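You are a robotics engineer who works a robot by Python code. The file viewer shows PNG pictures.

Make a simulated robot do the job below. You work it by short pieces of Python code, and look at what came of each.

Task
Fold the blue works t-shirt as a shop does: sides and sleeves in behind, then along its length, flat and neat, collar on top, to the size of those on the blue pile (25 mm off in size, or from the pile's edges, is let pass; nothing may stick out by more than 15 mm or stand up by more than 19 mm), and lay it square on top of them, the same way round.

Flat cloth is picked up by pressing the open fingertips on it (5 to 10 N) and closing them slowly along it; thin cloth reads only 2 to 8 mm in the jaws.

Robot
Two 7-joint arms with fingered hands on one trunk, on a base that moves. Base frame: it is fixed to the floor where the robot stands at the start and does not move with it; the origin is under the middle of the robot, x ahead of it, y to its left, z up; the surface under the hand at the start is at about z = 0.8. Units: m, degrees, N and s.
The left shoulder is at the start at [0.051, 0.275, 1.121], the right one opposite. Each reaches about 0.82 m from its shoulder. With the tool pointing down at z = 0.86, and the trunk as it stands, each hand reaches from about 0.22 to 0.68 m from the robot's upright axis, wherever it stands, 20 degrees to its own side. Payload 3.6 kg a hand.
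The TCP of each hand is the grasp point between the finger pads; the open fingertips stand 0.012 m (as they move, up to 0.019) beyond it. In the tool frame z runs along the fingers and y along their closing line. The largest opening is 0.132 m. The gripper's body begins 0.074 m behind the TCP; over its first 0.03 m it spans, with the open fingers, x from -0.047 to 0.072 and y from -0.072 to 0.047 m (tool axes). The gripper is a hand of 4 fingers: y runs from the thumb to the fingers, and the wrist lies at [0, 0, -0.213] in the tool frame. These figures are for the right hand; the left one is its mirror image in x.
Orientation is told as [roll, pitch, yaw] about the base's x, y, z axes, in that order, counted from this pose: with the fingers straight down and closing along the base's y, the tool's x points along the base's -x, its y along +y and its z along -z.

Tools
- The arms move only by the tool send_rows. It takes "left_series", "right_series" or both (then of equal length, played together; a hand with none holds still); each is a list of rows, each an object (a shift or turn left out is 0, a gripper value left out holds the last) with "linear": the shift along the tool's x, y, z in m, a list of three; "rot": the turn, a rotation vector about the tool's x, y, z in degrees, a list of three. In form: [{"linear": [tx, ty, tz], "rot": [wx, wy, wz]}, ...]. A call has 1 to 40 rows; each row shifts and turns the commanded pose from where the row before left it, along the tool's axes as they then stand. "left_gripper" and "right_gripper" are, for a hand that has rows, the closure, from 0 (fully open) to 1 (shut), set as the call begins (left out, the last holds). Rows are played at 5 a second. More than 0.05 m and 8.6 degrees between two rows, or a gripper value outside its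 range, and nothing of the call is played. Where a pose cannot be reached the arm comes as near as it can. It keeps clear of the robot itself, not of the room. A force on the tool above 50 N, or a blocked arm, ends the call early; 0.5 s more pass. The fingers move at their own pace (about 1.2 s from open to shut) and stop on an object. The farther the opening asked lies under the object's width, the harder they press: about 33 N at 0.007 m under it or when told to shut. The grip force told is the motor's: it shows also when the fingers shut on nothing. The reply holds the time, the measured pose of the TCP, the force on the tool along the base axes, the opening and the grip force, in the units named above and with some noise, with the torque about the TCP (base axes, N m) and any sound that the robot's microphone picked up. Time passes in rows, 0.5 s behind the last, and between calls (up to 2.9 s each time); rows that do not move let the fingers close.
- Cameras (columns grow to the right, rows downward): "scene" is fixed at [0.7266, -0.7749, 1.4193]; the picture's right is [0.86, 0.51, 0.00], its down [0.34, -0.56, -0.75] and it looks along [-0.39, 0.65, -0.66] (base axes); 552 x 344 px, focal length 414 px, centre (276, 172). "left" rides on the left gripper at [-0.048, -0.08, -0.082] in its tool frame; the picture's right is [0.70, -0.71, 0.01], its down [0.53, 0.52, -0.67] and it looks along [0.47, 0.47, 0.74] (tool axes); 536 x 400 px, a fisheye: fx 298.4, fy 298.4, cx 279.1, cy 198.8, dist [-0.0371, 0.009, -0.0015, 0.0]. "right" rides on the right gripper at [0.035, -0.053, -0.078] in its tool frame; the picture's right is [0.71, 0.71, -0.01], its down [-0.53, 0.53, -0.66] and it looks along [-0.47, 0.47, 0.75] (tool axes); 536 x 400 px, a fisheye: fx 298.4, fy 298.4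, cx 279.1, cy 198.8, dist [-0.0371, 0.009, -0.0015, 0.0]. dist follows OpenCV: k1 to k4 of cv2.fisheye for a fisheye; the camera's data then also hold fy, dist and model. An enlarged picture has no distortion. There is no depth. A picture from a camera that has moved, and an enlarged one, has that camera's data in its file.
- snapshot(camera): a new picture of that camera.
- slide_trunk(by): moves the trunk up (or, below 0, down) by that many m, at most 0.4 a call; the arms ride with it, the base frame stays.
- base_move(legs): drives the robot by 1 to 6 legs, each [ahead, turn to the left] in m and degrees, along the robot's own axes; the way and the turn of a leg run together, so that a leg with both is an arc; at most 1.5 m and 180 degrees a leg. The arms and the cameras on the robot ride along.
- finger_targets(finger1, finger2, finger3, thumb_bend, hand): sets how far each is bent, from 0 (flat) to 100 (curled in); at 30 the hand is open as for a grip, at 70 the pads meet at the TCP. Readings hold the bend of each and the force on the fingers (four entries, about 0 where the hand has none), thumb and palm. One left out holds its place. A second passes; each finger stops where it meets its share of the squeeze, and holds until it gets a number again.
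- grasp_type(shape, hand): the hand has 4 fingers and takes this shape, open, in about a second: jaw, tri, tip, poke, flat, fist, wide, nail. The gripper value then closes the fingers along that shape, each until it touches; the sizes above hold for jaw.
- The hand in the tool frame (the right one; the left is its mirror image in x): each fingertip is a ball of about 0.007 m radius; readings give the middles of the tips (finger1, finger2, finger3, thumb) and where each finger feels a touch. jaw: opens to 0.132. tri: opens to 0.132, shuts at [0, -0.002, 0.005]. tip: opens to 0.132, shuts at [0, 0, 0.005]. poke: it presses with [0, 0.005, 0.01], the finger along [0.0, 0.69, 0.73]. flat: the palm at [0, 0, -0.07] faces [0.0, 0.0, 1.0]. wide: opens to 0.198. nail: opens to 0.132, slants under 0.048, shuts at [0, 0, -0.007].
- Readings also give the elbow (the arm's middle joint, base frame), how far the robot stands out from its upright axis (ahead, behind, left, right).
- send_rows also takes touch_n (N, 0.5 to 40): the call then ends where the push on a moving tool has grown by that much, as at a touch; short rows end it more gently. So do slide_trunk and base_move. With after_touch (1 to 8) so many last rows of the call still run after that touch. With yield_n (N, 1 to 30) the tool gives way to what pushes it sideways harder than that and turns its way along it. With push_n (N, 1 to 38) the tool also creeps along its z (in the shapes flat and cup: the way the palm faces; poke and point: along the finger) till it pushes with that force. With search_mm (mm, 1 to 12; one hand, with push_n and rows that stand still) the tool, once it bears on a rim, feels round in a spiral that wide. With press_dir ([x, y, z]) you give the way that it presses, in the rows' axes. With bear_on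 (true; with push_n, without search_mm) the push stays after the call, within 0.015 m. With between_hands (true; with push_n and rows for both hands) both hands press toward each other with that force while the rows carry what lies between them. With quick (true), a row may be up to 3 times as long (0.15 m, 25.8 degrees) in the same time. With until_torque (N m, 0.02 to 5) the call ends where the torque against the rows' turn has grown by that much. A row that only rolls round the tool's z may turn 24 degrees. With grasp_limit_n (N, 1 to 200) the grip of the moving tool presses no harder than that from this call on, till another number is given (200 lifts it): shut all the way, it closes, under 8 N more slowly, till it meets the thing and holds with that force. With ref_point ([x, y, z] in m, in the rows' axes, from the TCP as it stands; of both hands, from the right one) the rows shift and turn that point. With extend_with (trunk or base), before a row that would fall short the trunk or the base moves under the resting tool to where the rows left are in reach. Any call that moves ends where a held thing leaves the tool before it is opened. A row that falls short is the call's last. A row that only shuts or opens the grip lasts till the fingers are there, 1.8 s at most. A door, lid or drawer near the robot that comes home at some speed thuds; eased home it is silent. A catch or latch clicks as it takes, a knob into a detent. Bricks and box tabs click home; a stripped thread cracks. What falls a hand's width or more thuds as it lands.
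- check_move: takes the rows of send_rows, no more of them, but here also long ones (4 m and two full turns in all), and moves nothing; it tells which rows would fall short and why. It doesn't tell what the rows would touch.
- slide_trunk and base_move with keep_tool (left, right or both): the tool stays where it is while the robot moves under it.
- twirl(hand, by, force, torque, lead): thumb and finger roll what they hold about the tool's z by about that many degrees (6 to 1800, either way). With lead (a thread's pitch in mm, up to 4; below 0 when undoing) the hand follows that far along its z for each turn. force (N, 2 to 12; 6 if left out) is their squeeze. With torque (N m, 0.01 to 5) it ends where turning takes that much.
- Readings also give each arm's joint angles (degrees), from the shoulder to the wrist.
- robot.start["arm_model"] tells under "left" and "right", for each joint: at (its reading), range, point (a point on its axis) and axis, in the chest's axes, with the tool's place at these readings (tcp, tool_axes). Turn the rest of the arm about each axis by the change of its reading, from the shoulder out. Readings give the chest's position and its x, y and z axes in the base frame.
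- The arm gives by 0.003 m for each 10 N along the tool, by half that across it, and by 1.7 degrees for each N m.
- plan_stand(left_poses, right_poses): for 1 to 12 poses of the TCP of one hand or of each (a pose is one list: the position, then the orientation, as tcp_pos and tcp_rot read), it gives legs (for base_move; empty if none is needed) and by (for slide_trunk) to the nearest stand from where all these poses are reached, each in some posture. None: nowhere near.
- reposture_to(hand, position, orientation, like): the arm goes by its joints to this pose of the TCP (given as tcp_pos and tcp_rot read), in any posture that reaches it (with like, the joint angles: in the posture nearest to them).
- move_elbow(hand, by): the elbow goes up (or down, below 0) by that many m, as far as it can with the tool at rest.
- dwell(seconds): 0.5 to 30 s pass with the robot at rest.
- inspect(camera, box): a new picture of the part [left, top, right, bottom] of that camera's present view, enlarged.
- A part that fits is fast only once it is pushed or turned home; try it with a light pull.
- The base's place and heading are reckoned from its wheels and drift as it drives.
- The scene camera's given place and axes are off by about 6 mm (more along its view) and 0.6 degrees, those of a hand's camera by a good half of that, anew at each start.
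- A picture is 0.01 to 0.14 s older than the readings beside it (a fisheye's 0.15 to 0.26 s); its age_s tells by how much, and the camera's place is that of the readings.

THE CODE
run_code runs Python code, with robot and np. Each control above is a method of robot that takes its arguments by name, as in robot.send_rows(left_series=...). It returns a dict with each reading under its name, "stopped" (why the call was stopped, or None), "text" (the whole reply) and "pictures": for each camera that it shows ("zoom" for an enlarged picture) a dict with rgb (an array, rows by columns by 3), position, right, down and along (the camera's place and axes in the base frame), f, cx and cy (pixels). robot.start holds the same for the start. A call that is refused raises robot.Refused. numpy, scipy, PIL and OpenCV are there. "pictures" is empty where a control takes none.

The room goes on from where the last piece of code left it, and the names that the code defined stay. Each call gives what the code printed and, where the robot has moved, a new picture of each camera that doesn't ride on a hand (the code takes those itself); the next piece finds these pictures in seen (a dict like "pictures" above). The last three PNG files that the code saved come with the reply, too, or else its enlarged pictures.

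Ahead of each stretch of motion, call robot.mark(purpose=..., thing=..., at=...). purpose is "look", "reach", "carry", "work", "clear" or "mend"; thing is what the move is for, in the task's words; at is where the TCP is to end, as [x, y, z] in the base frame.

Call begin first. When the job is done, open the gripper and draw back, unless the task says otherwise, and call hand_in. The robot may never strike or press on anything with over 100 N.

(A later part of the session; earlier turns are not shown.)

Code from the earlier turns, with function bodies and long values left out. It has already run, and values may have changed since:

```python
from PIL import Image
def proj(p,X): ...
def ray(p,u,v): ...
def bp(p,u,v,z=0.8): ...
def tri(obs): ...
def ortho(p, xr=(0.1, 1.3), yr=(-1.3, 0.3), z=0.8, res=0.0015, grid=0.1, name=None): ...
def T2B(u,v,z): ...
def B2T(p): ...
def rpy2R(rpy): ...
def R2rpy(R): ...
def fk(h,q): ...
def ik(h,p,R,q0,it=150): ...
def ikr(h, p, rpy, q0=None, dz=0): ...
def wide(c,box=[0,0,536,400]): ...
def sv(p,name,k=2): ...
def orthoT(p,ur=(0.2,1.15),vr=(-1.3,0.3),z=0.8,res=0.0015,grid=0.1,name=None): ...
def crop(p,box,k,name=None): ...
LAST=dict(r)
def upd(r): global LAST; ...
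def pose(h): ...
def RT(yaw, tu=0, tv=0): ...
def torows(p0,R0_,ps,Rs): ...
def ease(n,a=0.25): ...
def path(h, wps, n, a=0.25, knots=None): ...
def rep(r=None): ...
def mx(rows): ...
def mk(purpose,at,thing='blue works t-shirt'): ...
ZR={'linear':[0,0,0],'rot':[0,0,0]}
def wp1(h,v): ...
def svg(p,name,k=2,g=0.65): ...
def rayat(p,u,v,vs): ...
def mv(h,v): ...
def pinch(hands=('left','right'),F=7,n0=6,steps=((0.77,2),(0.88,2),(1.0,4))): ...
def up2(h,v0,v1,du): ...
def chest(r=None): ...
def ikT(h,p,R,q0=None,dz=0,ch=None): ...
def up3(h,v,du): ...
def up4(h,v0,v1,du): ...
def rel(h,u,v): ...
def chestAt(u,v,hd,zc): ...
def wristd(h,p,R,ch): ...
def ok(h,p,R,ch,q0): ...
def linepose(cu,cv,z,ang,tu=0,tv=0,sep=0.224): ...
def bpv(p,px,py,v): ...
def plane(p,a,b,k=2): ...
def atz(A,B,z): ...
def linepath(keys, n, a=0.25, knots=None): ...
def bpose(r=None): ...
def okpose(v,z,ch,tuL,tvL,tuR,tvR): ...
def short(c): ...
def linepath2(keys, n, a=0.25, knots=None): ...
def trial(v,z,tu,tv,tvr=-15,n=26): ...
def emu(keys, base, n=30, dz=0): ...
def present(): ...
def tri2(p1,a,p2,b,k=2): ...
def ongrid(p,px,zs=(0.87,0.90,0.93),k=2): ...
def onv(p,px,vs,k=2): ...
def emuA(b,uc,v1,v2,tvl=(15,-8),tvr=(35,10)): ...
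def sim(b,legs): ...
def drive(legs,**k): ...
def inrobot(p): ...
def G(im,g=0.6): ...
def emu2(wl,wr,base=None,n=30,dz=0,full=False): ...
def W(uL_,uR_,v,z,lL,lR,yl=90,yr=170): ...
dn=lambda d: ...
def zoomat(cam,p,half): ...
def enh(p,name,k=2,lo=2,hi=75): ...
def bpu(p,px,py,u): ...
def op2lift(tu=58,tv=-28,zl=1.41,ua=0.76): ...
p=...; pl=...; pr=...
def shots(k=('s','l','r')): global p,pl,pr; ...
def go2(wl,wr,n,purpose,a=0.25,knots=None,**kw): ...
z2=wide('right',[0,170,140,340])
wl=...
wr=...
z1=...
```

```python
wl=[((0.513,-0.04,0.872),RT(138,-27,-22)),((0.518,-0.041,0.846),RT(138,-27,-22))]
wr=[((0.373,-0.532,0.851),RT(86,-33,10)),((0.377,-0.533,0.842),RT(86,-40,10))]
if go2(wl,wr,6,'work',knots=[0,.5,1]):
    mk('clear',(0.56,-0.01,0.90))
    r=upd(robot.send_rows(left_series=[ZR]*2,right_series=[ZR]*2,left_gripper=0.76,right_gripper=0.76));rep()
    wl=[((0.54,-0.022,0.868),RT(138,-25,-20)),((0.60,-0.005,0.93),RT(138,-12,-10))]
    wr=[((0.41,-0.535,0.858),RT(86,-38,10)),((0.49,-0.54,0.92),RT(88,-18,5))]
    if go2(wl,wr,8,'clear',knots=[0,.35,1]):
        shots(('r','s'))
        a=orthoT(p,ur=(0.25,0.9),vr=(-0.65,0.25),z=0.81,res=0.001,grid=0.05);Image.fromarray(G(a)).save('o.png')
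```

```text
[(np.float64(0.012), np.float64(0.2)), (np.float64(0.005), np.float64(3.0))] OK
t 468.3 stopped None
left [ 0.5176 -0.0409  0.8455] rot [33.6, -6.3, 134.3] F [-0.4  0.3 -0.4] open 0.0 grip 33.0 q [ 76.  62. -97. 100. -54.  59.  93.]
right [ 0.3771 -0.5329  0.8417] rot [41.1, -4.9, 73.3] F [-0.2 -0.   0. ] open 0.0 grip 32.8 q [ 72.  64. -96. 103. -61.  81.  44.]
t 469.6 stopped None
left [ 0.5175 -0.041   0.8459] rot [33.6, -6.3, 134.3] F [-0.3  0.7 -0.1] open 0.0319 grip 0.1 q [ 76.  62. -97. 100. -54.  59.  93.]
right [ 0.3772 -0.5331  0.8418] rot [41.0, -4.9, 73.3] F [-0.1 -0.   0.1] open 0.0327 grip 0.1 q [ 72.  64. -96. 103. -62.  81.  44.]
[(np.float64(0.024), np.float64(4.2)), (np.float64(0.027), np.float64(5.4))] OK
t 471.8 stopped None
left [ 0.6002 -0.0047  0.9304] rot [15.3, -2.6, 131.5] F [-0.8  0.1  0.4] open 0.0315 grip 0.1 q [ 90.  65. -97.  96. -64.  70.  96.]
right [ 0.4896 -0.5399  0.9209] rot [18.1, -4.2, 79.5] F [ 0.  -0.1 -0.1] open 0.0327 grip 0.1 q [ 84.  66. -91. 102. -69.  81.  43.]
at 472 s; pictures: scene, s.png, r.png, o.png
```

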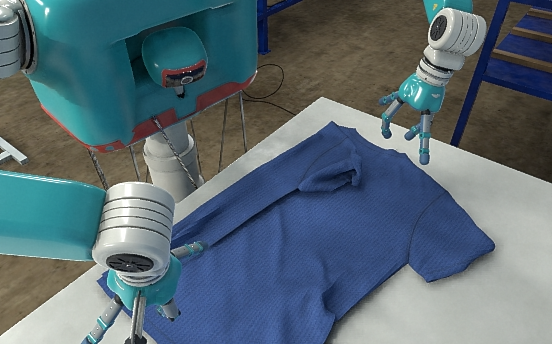

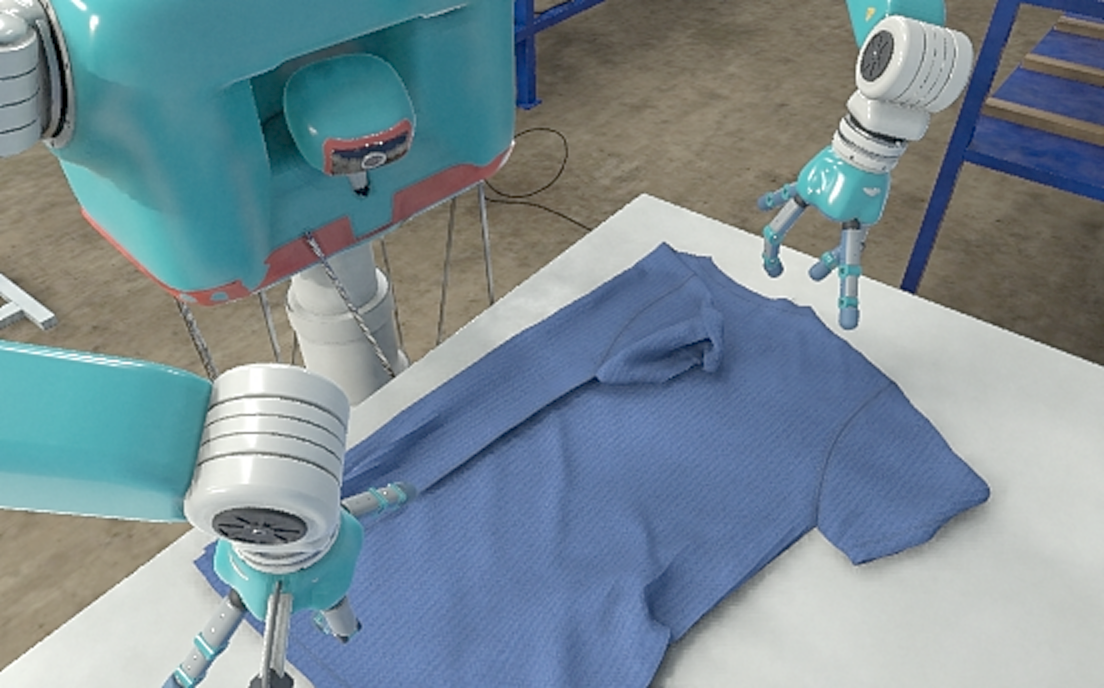

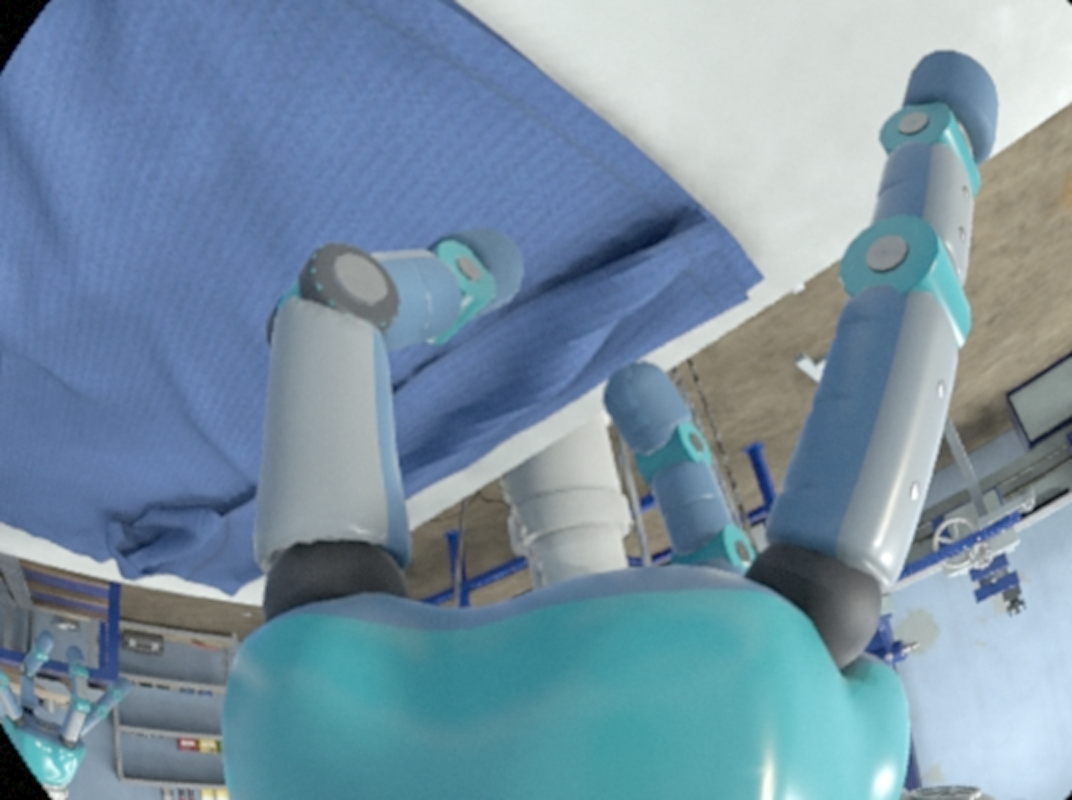

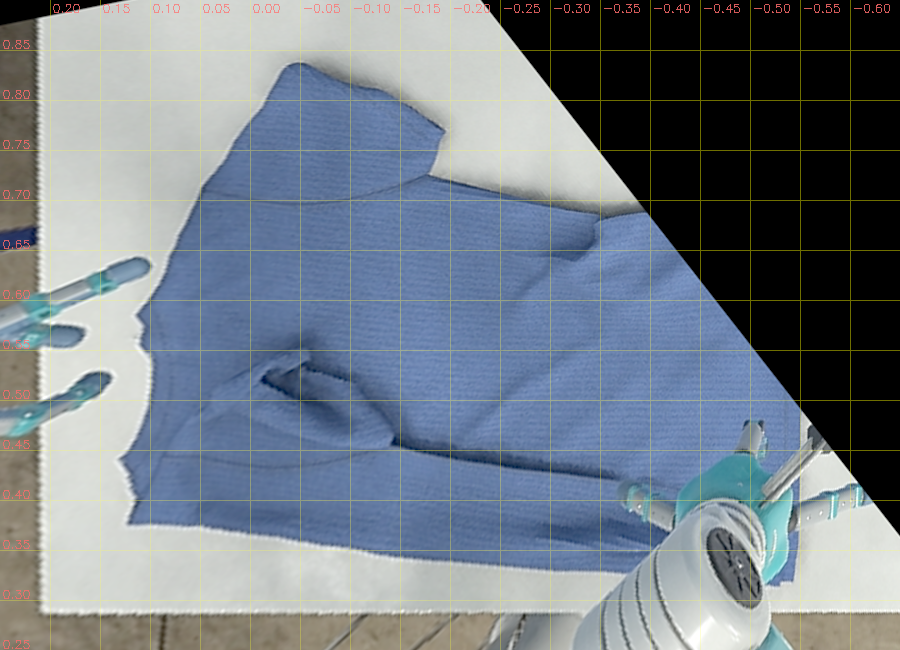

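```python
z1=wide('scene',[280,115,400,205]);svg(z1,'a.png',k=2,g=0.55)
z2=wide('right',[190,70,400,280]);svg(z2,'b.png',k=2,g=0.5)
svg(pl,'l.png')
```

```text
at 472 s; pictures: a.png, b.png, l.png
```

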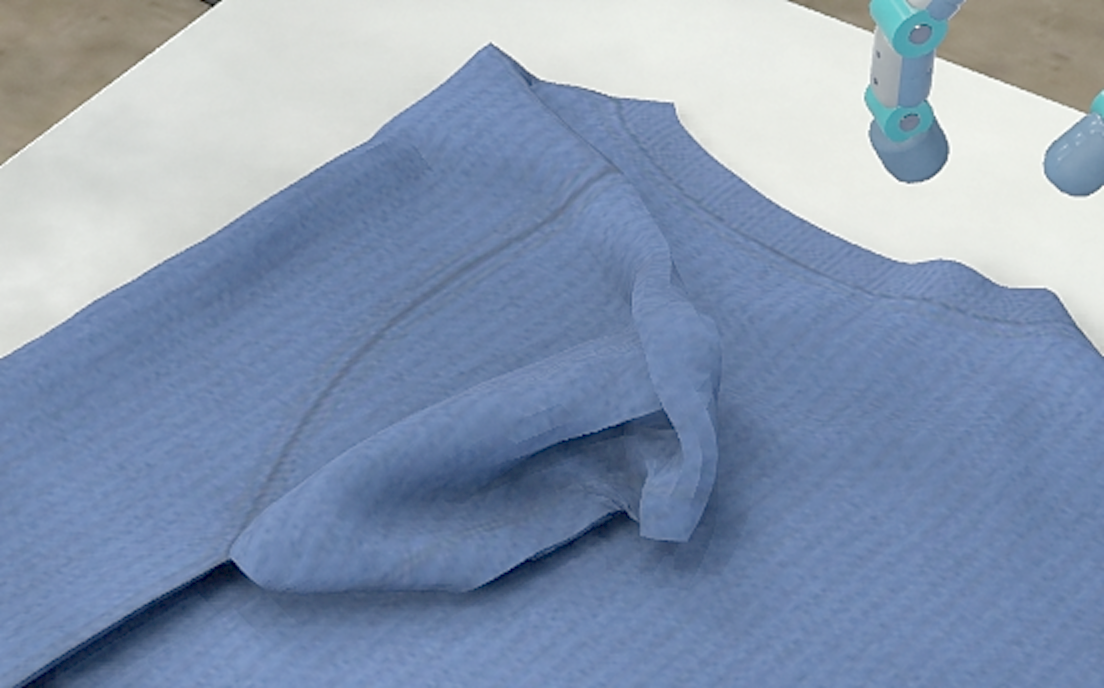

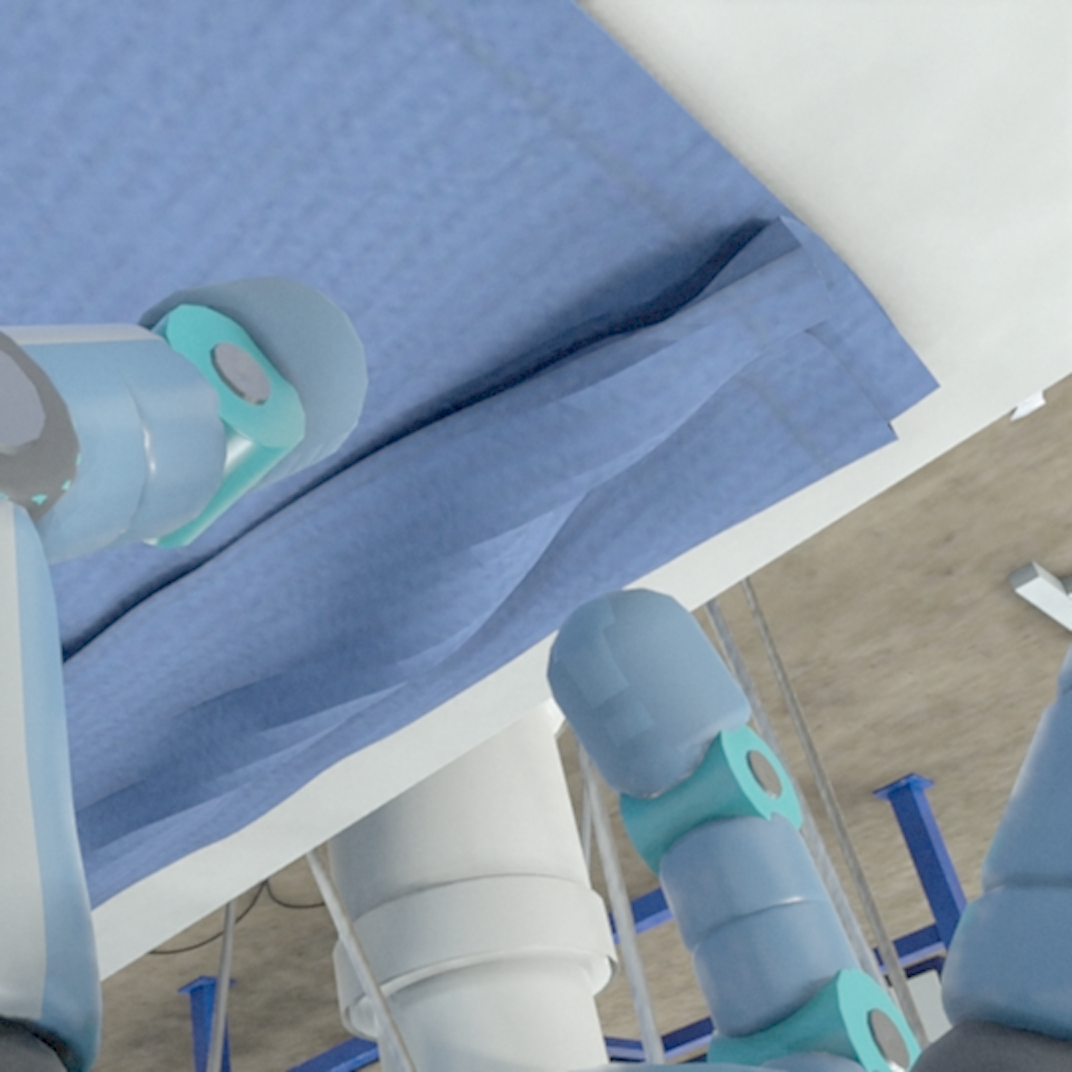

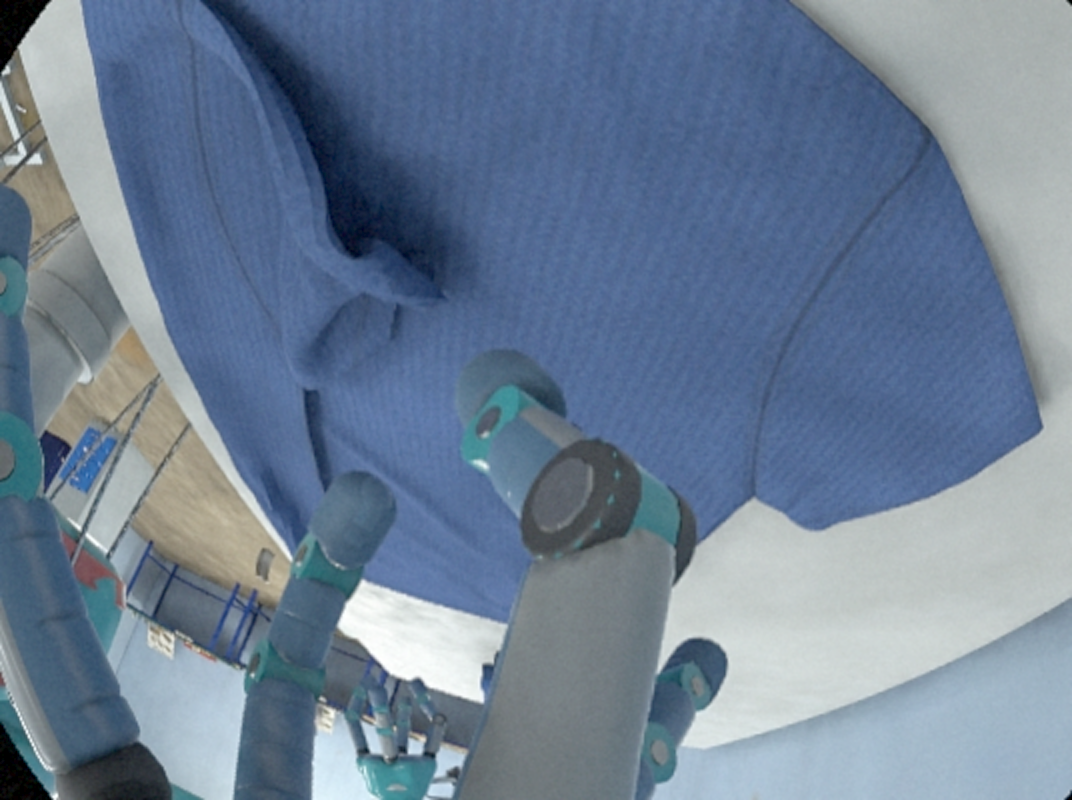

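```python
z3=wide('left',[130,80,260,210]);svg(z3,'c.png',k=2,g=0.5)
for a in [(688,540),(640,540),(715,470),(720,350),(660,410),(468,590),(232,555),(615,170)]:
    print(a,tri2(z1,a,pl,(445,297)),B2T(bp(z1,a[0]/2,a[1]/2,0.81)).round(3))
z4=wide('scene',[80,200,240,310]);svg(z4,'d.png',k=2,g=0.5)
for a in [(785,215),(940,385),(897,437),(808,330),(590,490),(70,655)]:
    print(a,[B2T(bp(z2,a[0]/2,a[1]/2,z)).round(3) for z in (0.803,0.82,0.835)])
```

```text
(688, 540) (array([ 0.557, -0.063,  0.819]), np.float64(0.002)) [ 0.555 -0.054  0.81 ]
(640, 540) (array([ 0.55 , -0.069,  0.814]), np.float64(0.008)) [ 0.544 -0.063  0.81 ]
(715, 470) (array([ 0.56 , -0.05 ,  0.833]), np.float64(0.006)) [ 0.546 -0.024  0.81 ]
(720, 350) (array([ 0.558, -0.033,  0.855]), np.float64(0.028)) [0.52  0.026 0.81 ]
(660, 410) (array([ 0.55 , -0.049,  0.839]), np.float64(0.029)) [ 0.52 -0.01  0.81]
(468, 590) (array([ 0.525, -0.098,  0.79 ]), np.float64(0.033)) [ 0.517 -0.11   0.81 ]
(232, 555) (array([ 0.489, -0.126,  0.778]), np.float64(0.088)) [ 0.457 -0.139  0.81 ]
(615, 170) (array([ 0.539, -0.024,  0.88 ]), np.float64(0.083)) [0.448 0.086 0.81 ]
(785, 215) [array([ 0.384, -0.554,  0.803]), array([ 0.4  , -0.559,  0.82 ]), array([ 0.415, -0.563,  0.835])]
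(940, 385) [array([ 0.312, -0.549,  0.803]), array([ 0.335, -0.554,  0.82 ]), array([ 0.356, -0.559,  0.835])]
(897, 437) [array([ 0.305, -0.534,  0.803]), array([ 0.329, -0.54 ,  0.82 ]), array([ 0.349, -0.546,  0.835])]
(808, 330) [array([ 0.354, -0.54 ,  0.803]), array([ 0.373, -0.546,  0.82 ]), array([ 0.39 , -0.551,  0.835])]
(590, 490) [array([ 0.355, -0.48 ,  0.803]), array([ 0.374, -0.491,  0.82 ]), array([ 0.391, -0.501,  0.835])]
(70, 655) [array([ 0.421, -0.365,  0.803]), array([ 0.435, -0.387,  0.82 ]), array([ 0.446, -0.406,  0.835])]
at 472 s; pictures: c.png, d.png
```

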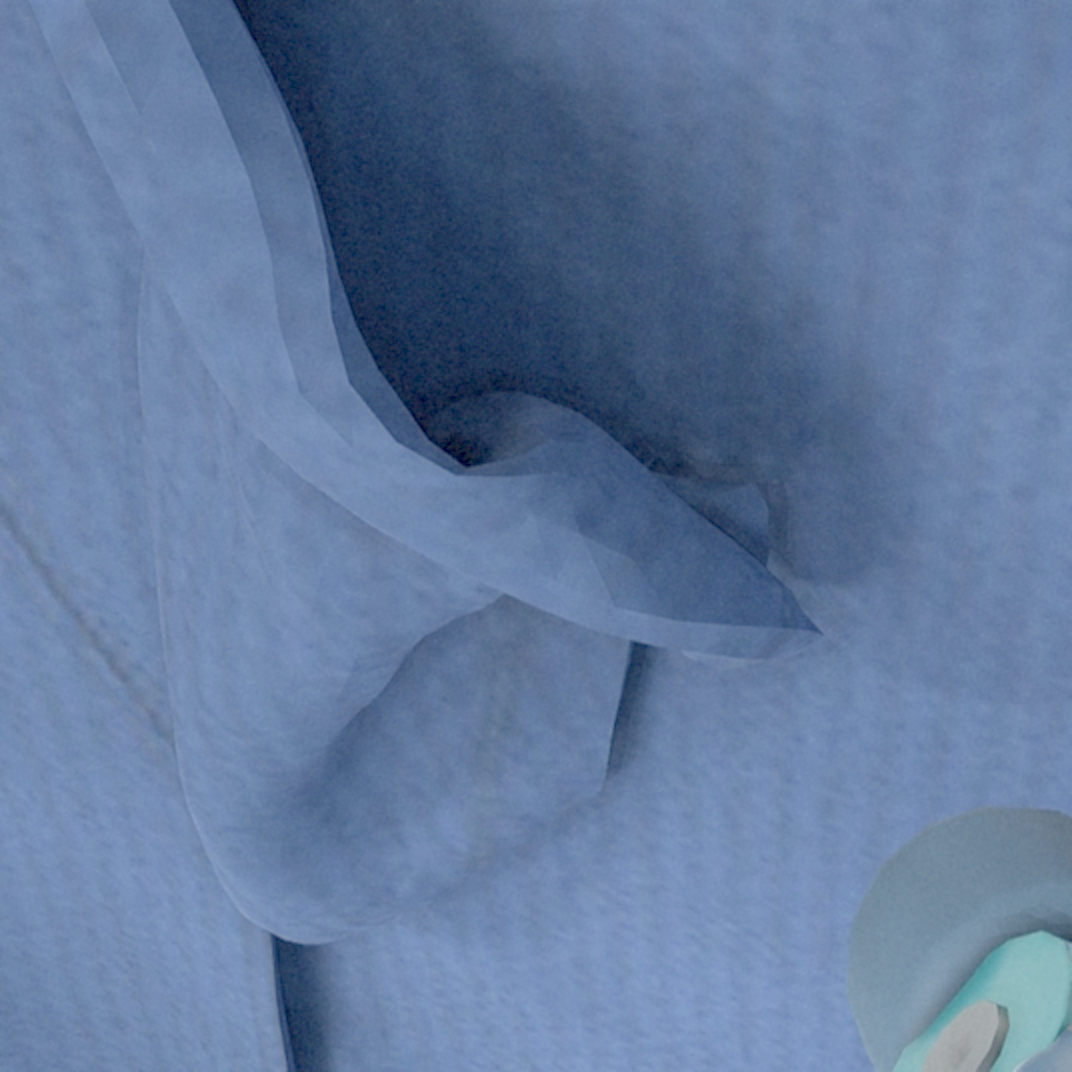

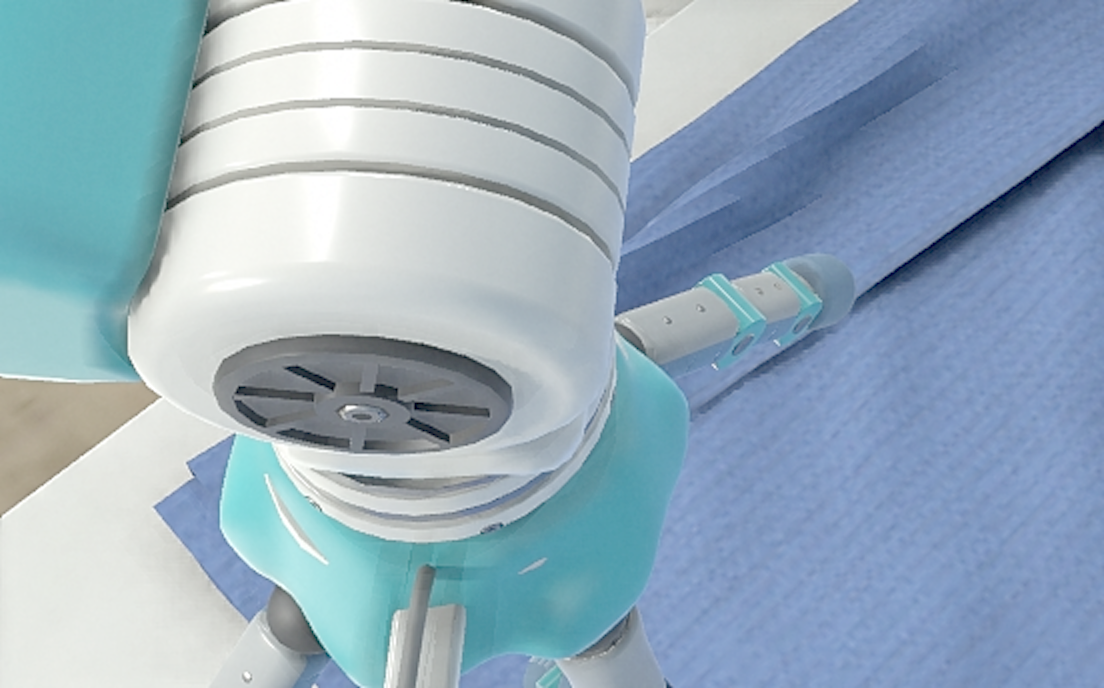

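```python
wl=[((0.565,-0.042,0.885),RT(118,-4,-3)),((0.553,-0.054,0.858),RT(110))]
wr=[((0.42,-0.542,0.88),RT(87,-20,3)),((0.394,-0.542,0.852),RT(86,-20,0))]
if go2(wl,wr,8,'mend',knots=[0,.6,1],left_gripper=0.76,right_gripper=0.78):
    shots(('l','r'))
    z1=wide('scene',[280,115,400,205]);svg(z1,'a.png',k=2,g=0.55)
```

```text
[(np.float64(0.02), np.float64(6.5)), (np.float64(0.023), np.float64(1.3))] OK
t 473.6 stopped None
left [ 0.5538 -0.0551  0.8569] rot [-0.1, -0.2, 102.7] F [-0.3 -0.1  0.4] open 0.0315 grip 0.1 q [  91.   54. -105.  112.  -92.   60.  101.]
right [ 0.3941 -0.5416  0.8511] rot [20.1, 1.2, 78.8] F [-0.1 -0.3  0.1] open 0.03 grip 0.1 q [ 77.  69. -97. 119. -82.  73.  58.]
at 474 s; pictures: scene, l.png, r.png, a.png
```

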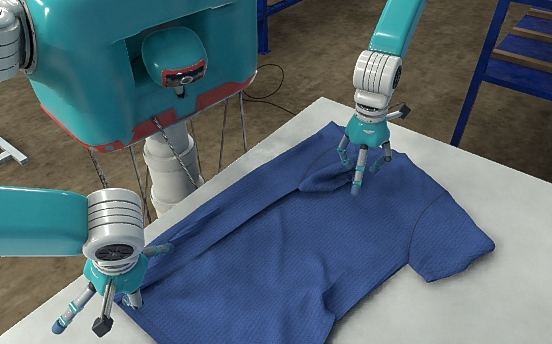

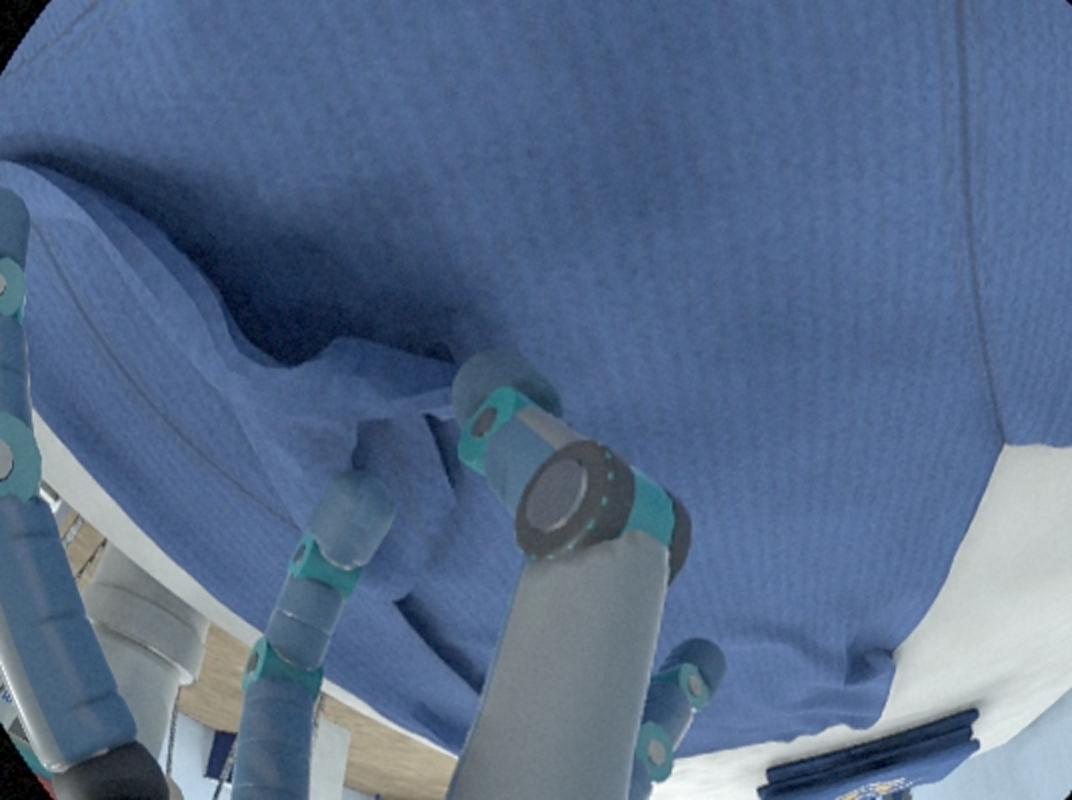

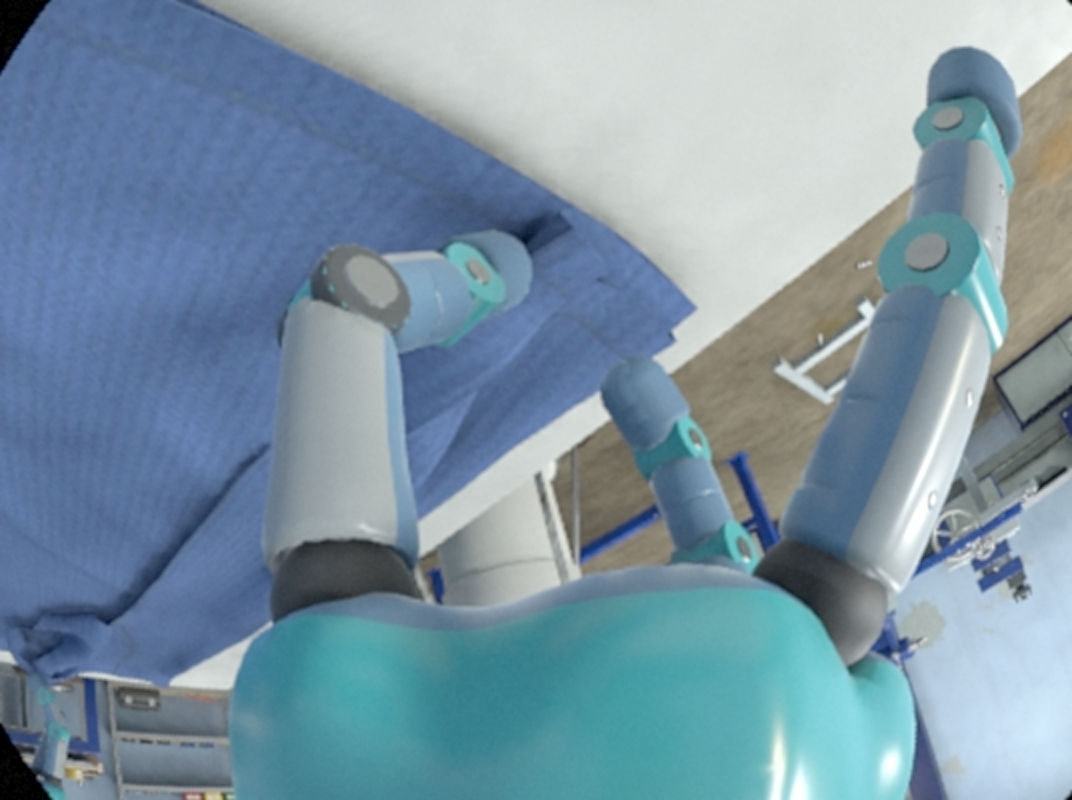

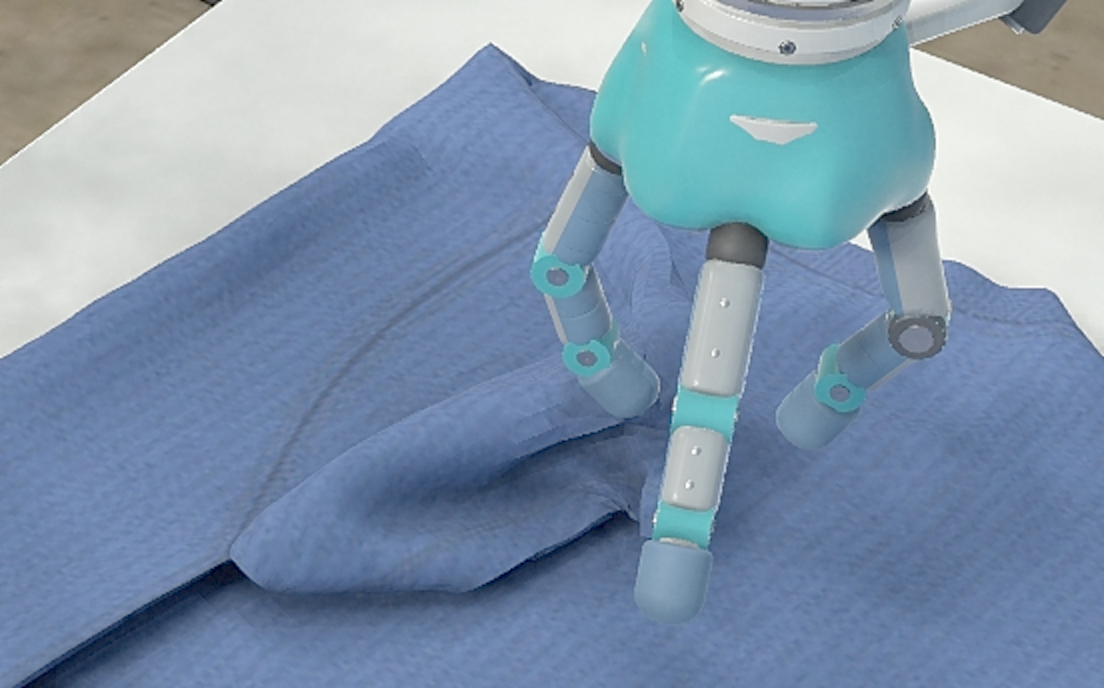

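```python
z5=wide('right',[230,70,370,210]);svg(z5,'b2.png',k=2,g=0.5)
print('corner',tri2(z2,(785,215),pr,(563,212)),'fold',tri2(z2,(940,385),pr,(695,308)),tri2(z2,(897,437),pr,(677,341)),'ridge',tri2(z2,(808,330),pr,(598,281)))
print('sleeve',tri2(z3,(465,468),pl,(290,366)),tri2(z3,(520,392),pl,(345,338)),tri2(z3,(503,594),pl,(357,424)),tri2(z3,(605,795),pl,(453,510)),tri2(z3,(272,935),pl,(398,600)))
print([ (k,LAST[k]) for k in LAST if 'tip' in k])
```

```text
corner (array([ 0.389, -0.555,  0.808]), np.float64(0.001)) fold (array([ 0.326, -0.552,  0.813]), np.float64(0.001)) (array([ 0.315, -0.536,  0.81 ]), np.float64(0.0)) ridge (array([ 0.366, -0.544,  0.813]), np.float64(0.001))
sleeve (array([ 0.538, -0.023,  0.849]), np.float64(0.0)) (array([ 0.526, -0.039,  0.816]), np.float64(0.004)) (array([ 0.529, -0.052,  0.835]), np.float64(0.001)) (array([ 0.521, -0.107,  0.817]), np.float64(0.004)) (array([ 0.448, -0.17 ,  0.808]), np.float64(0.0))
[('left_fingertips', [[-0.0963, 0.0002, -0.009], [0.0006, 0.0222, 0.0045], [0.0955, -0.0004, -0.0093], [-0.0007, -0.0233, 0.0046]]), ('right_fingertips', [[0.096, -0.0006, -0.0098], [-0.0005, 0.0212, 0.0045], [-0.096, 0.0002, -0.0102], [0.0, -0.0212, 0.0048]])]
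at 474 s; pictures: b2.png
```

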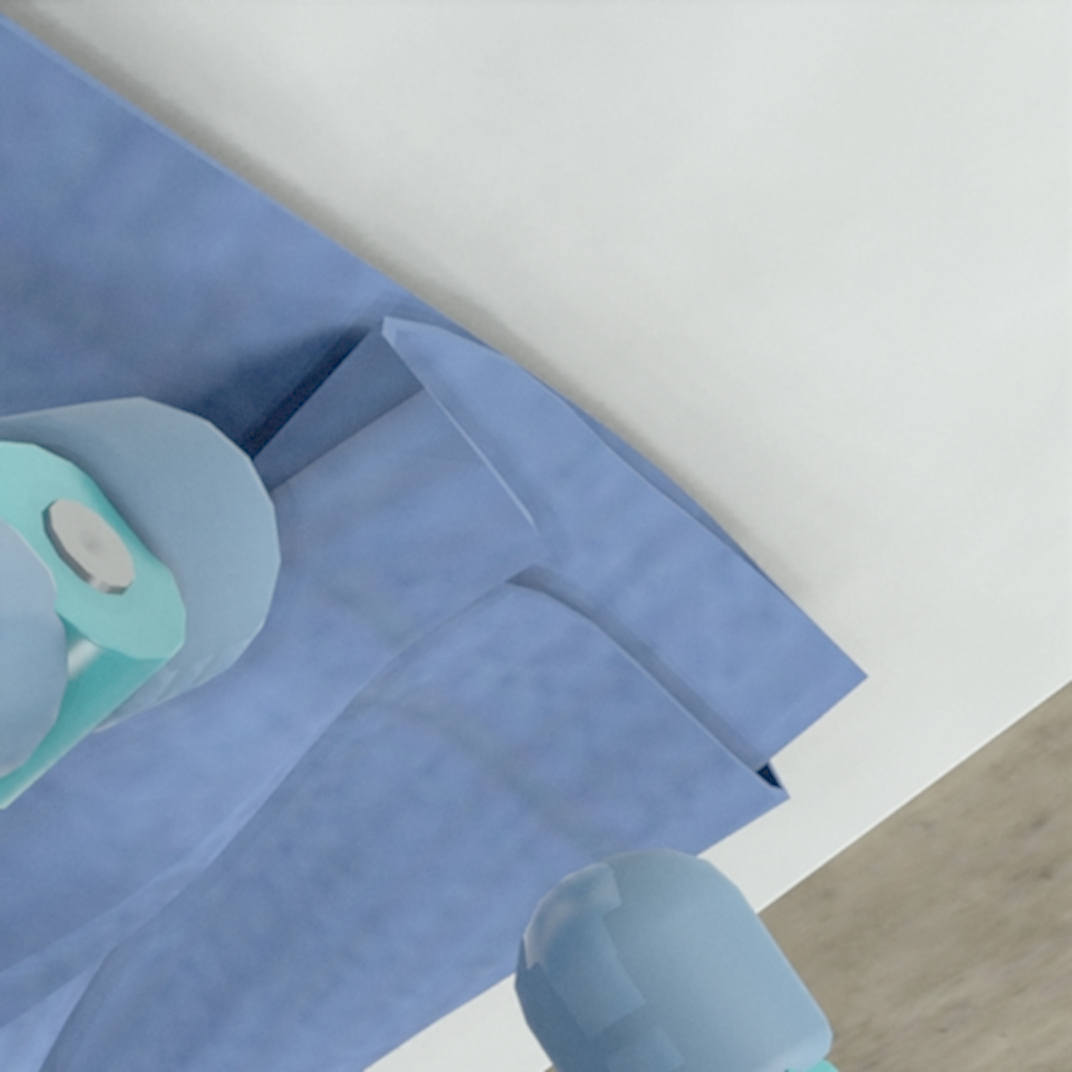

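```python
if go2([((0.555,-0.056,0.824),RT(110))],None,4,'mend'):
    r=upd(robot.send_rows(left_series=[ZR]*3,left_gripper=1.0));rep()
    if go2([((0.572,-0.046,0.836),RT(122,-4,-3)),((0.592,-0.033,0.832),RT(135,-8,-6))],None,7,'mend',knots=[0,.5,1]):
        shots(('l',))
        z1=wide('scene',[280,115,400,205]);svg(z1,'a.png',k=2,g=0.55)
        a=orthoT(p,ur=(0.25,0.9),vr=(-0.65,0.25),z=0.81,res=0.001,grid=0.05);Image.fromarray(G(a)).save('o.png')
```

```text
[(np.float64(0.011), np.float64(0.1))] OK
t 474.8 stopped None
left [ 0.5551 -0.0552  0.8241] rot [0.0, -0.2, 102.8] F [-0.7  0.   0.5] open 0.0315 grip 0.0 q [  87.   52. -106.  109.  -95.   58.  102.]
right [ 0.3941 -0.5423  0.8515] rot [20.1, 1.3, 78.8] F [-0.1 -0.2  0. ] open 0.03 grip 0.0 q [ 77.  69. -97. 119. -82.  73.  58.]
t 476.5 stopped None
left [ 0.5549 -0.0551  0.8242] rot [0.0, -0.2, 102.8] F [-0.6 -0.2  0.4] open 0.0 grip 32.7 q [  87.   52. -106.  109.  -95.   58.  102.]
right [ 0.3941 -0.5423  0.8515] rot [20.1, 1.2, 78.8] F [ 0.  -0.2  0. ] open 0.03 grip 0.1 q [ 77.  69. -97. 119. -82.  73.  58.]
[(np.float64(0.009), np.float64(5.4))] OK
t 478.8 stopped None
left [ 0.5922 -0.033   0.8322] rot [10.3, -1.2, 128.3] F [-0.9  0.2 -0.7] open 0.0 grip 33.3 q [  83.   56. -100.   96.  -77.   59.  102.]
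right [ 0.3942 -0.5424  0.8514] rot [20.1, 1.2, 78.8] F [0. 0. 0.] open 0.03 grip 0.0 q [ 77.  69. -97. 119. -82.  73.  58.]
at 479 s; pictures: scene, l.png, a.png, o.png
```

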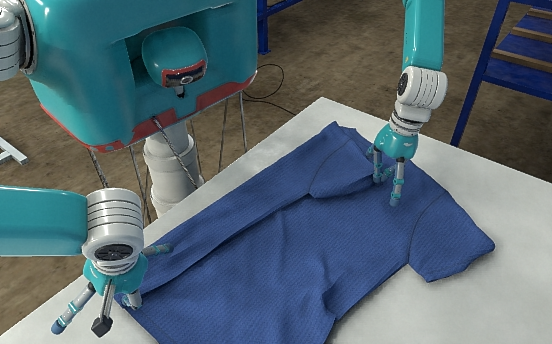

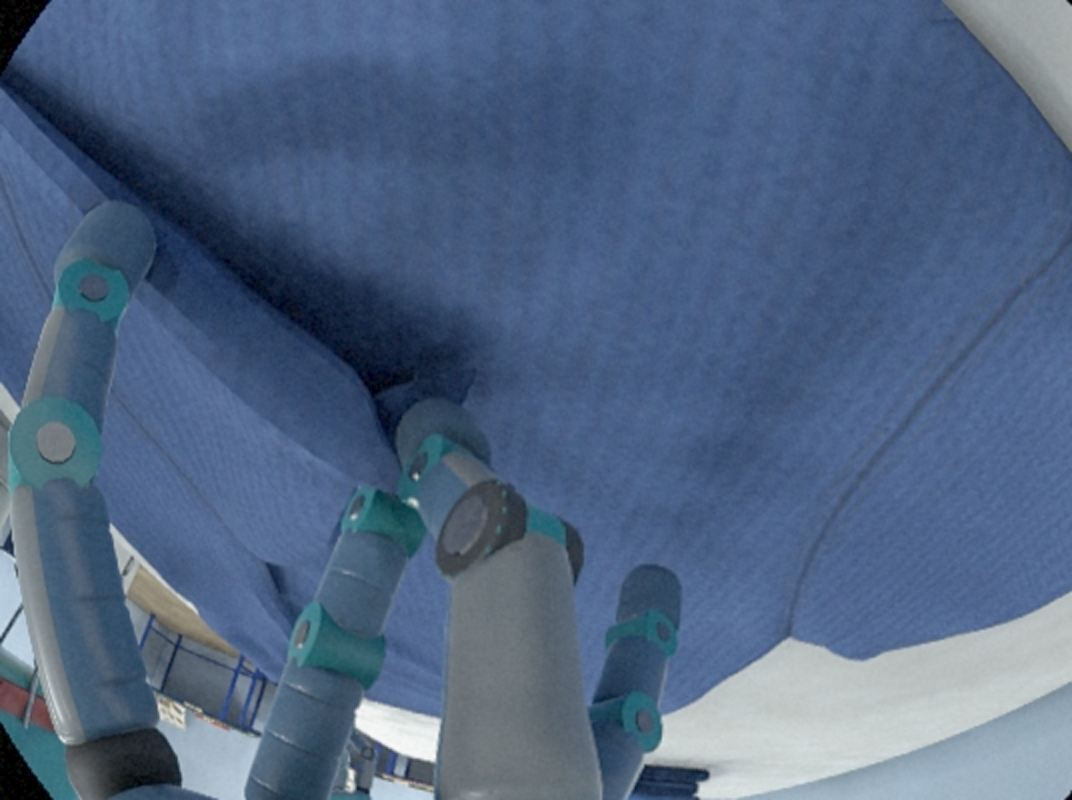

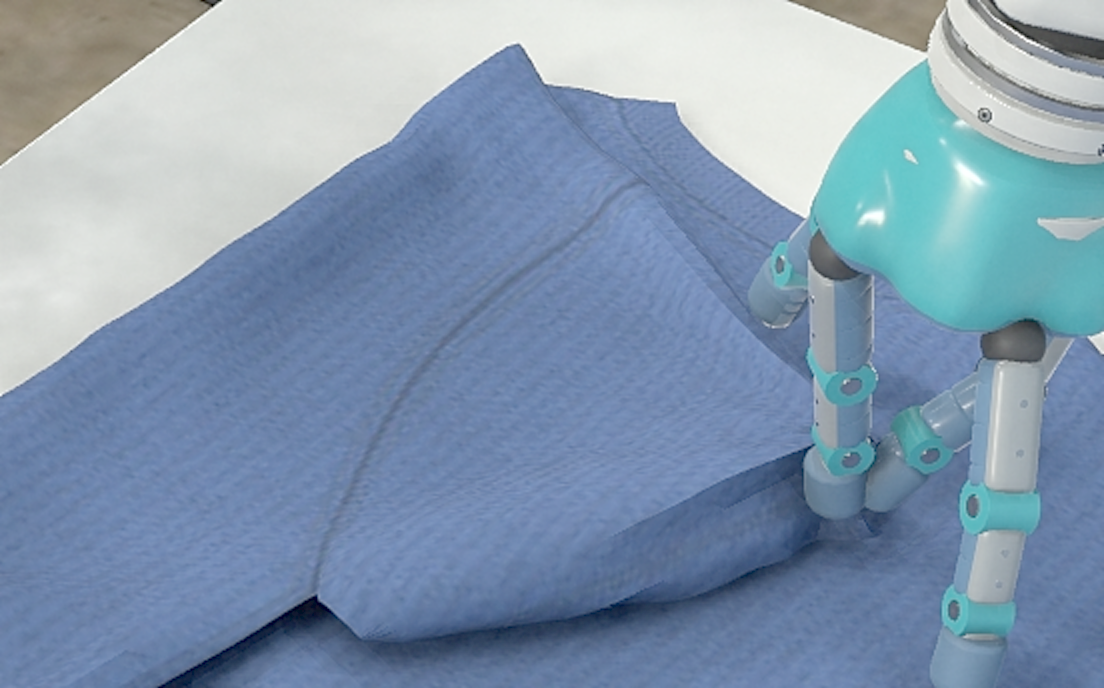

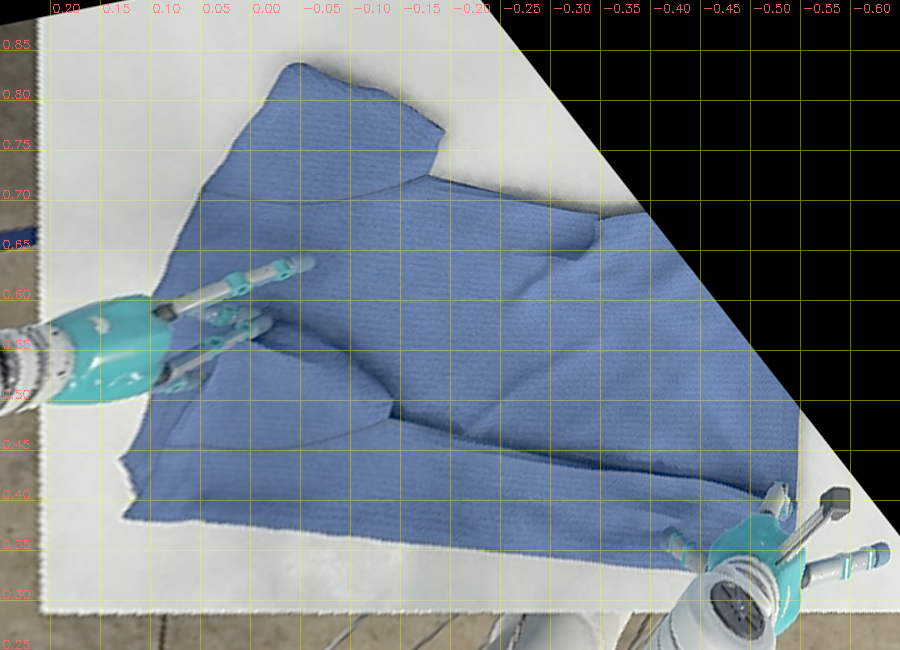

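```python
mk('clear',(0.61,-0.025,0.87))
r=upd(robot.send_rows(left_series=[ZR]*2,left_gripper=0.78))
wl=[((0.605,-0.024,0.865),RT(136,-6,-5)),((0.69,-0.022,0.905),RT(140,0,0)),((0.775,-0.025,0.885),RT(143,3,0))]
wr=[((0.42,-0.543,0.875),RT(87,-16,0)),((0.53,-0.545,0.91),RT(89,-6)),((0.64,-0.542,0.89),RT(90))]
if go2(wl,wr,11,'reach',knots=[0,.2,.6,1],left_gripper=0.72,right_gripper=0.72):
    mk('reach',(0.82,-0.03,0.885))
    drive([[0.043,0]]);rep()
    shots()
```

```text
[(np.float64(0.032), np.float64(2.6)), (np.float64(0.038), np.float64(3.1))] OK
t 483.3 stopped None
left [ 0.7743 -0.0246  0.8866] rot [-1.8, 2.4, 135.5] F [-0.3 -0.1  0. ] open 0.0376 grip 0.0 q [ 88.  37. -97.  49. -73.  70.  86.]
right [ 0.6398 -0.5404  0.8927] rot [-0.1, -0.1, 82.8] F [ 0.   0.  -0.1] open 0.0388 grip 0.0 q [ 85.  51. -90.  77. -82.  73.  35.]
484.6 None (np.float64(0.1668), np.float64(-0.2194), np.float64(-6.7)) 0.0376 0.0388
t 484.6 stopped None
left [ 0.8164 -0.0294  0.8877] rot [-1.9, 2.5, 135.5] F [-0.4 -0.8 -0.3] open 0.0376 grip 0.0 q [ 88.  37. -97.  49. -73.  70.  86.]
right [ 0.6815 -0.5454  0.8933] rot [-0.2, -0.1, 82.7] F [-0.1 -0.   0.1] open 0.0388 grip 0.0 q [ 85.  51. -90.  77. -82.  73.  35.]
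at 485 s; pictures: scene, s.png, l.png, r.png
```

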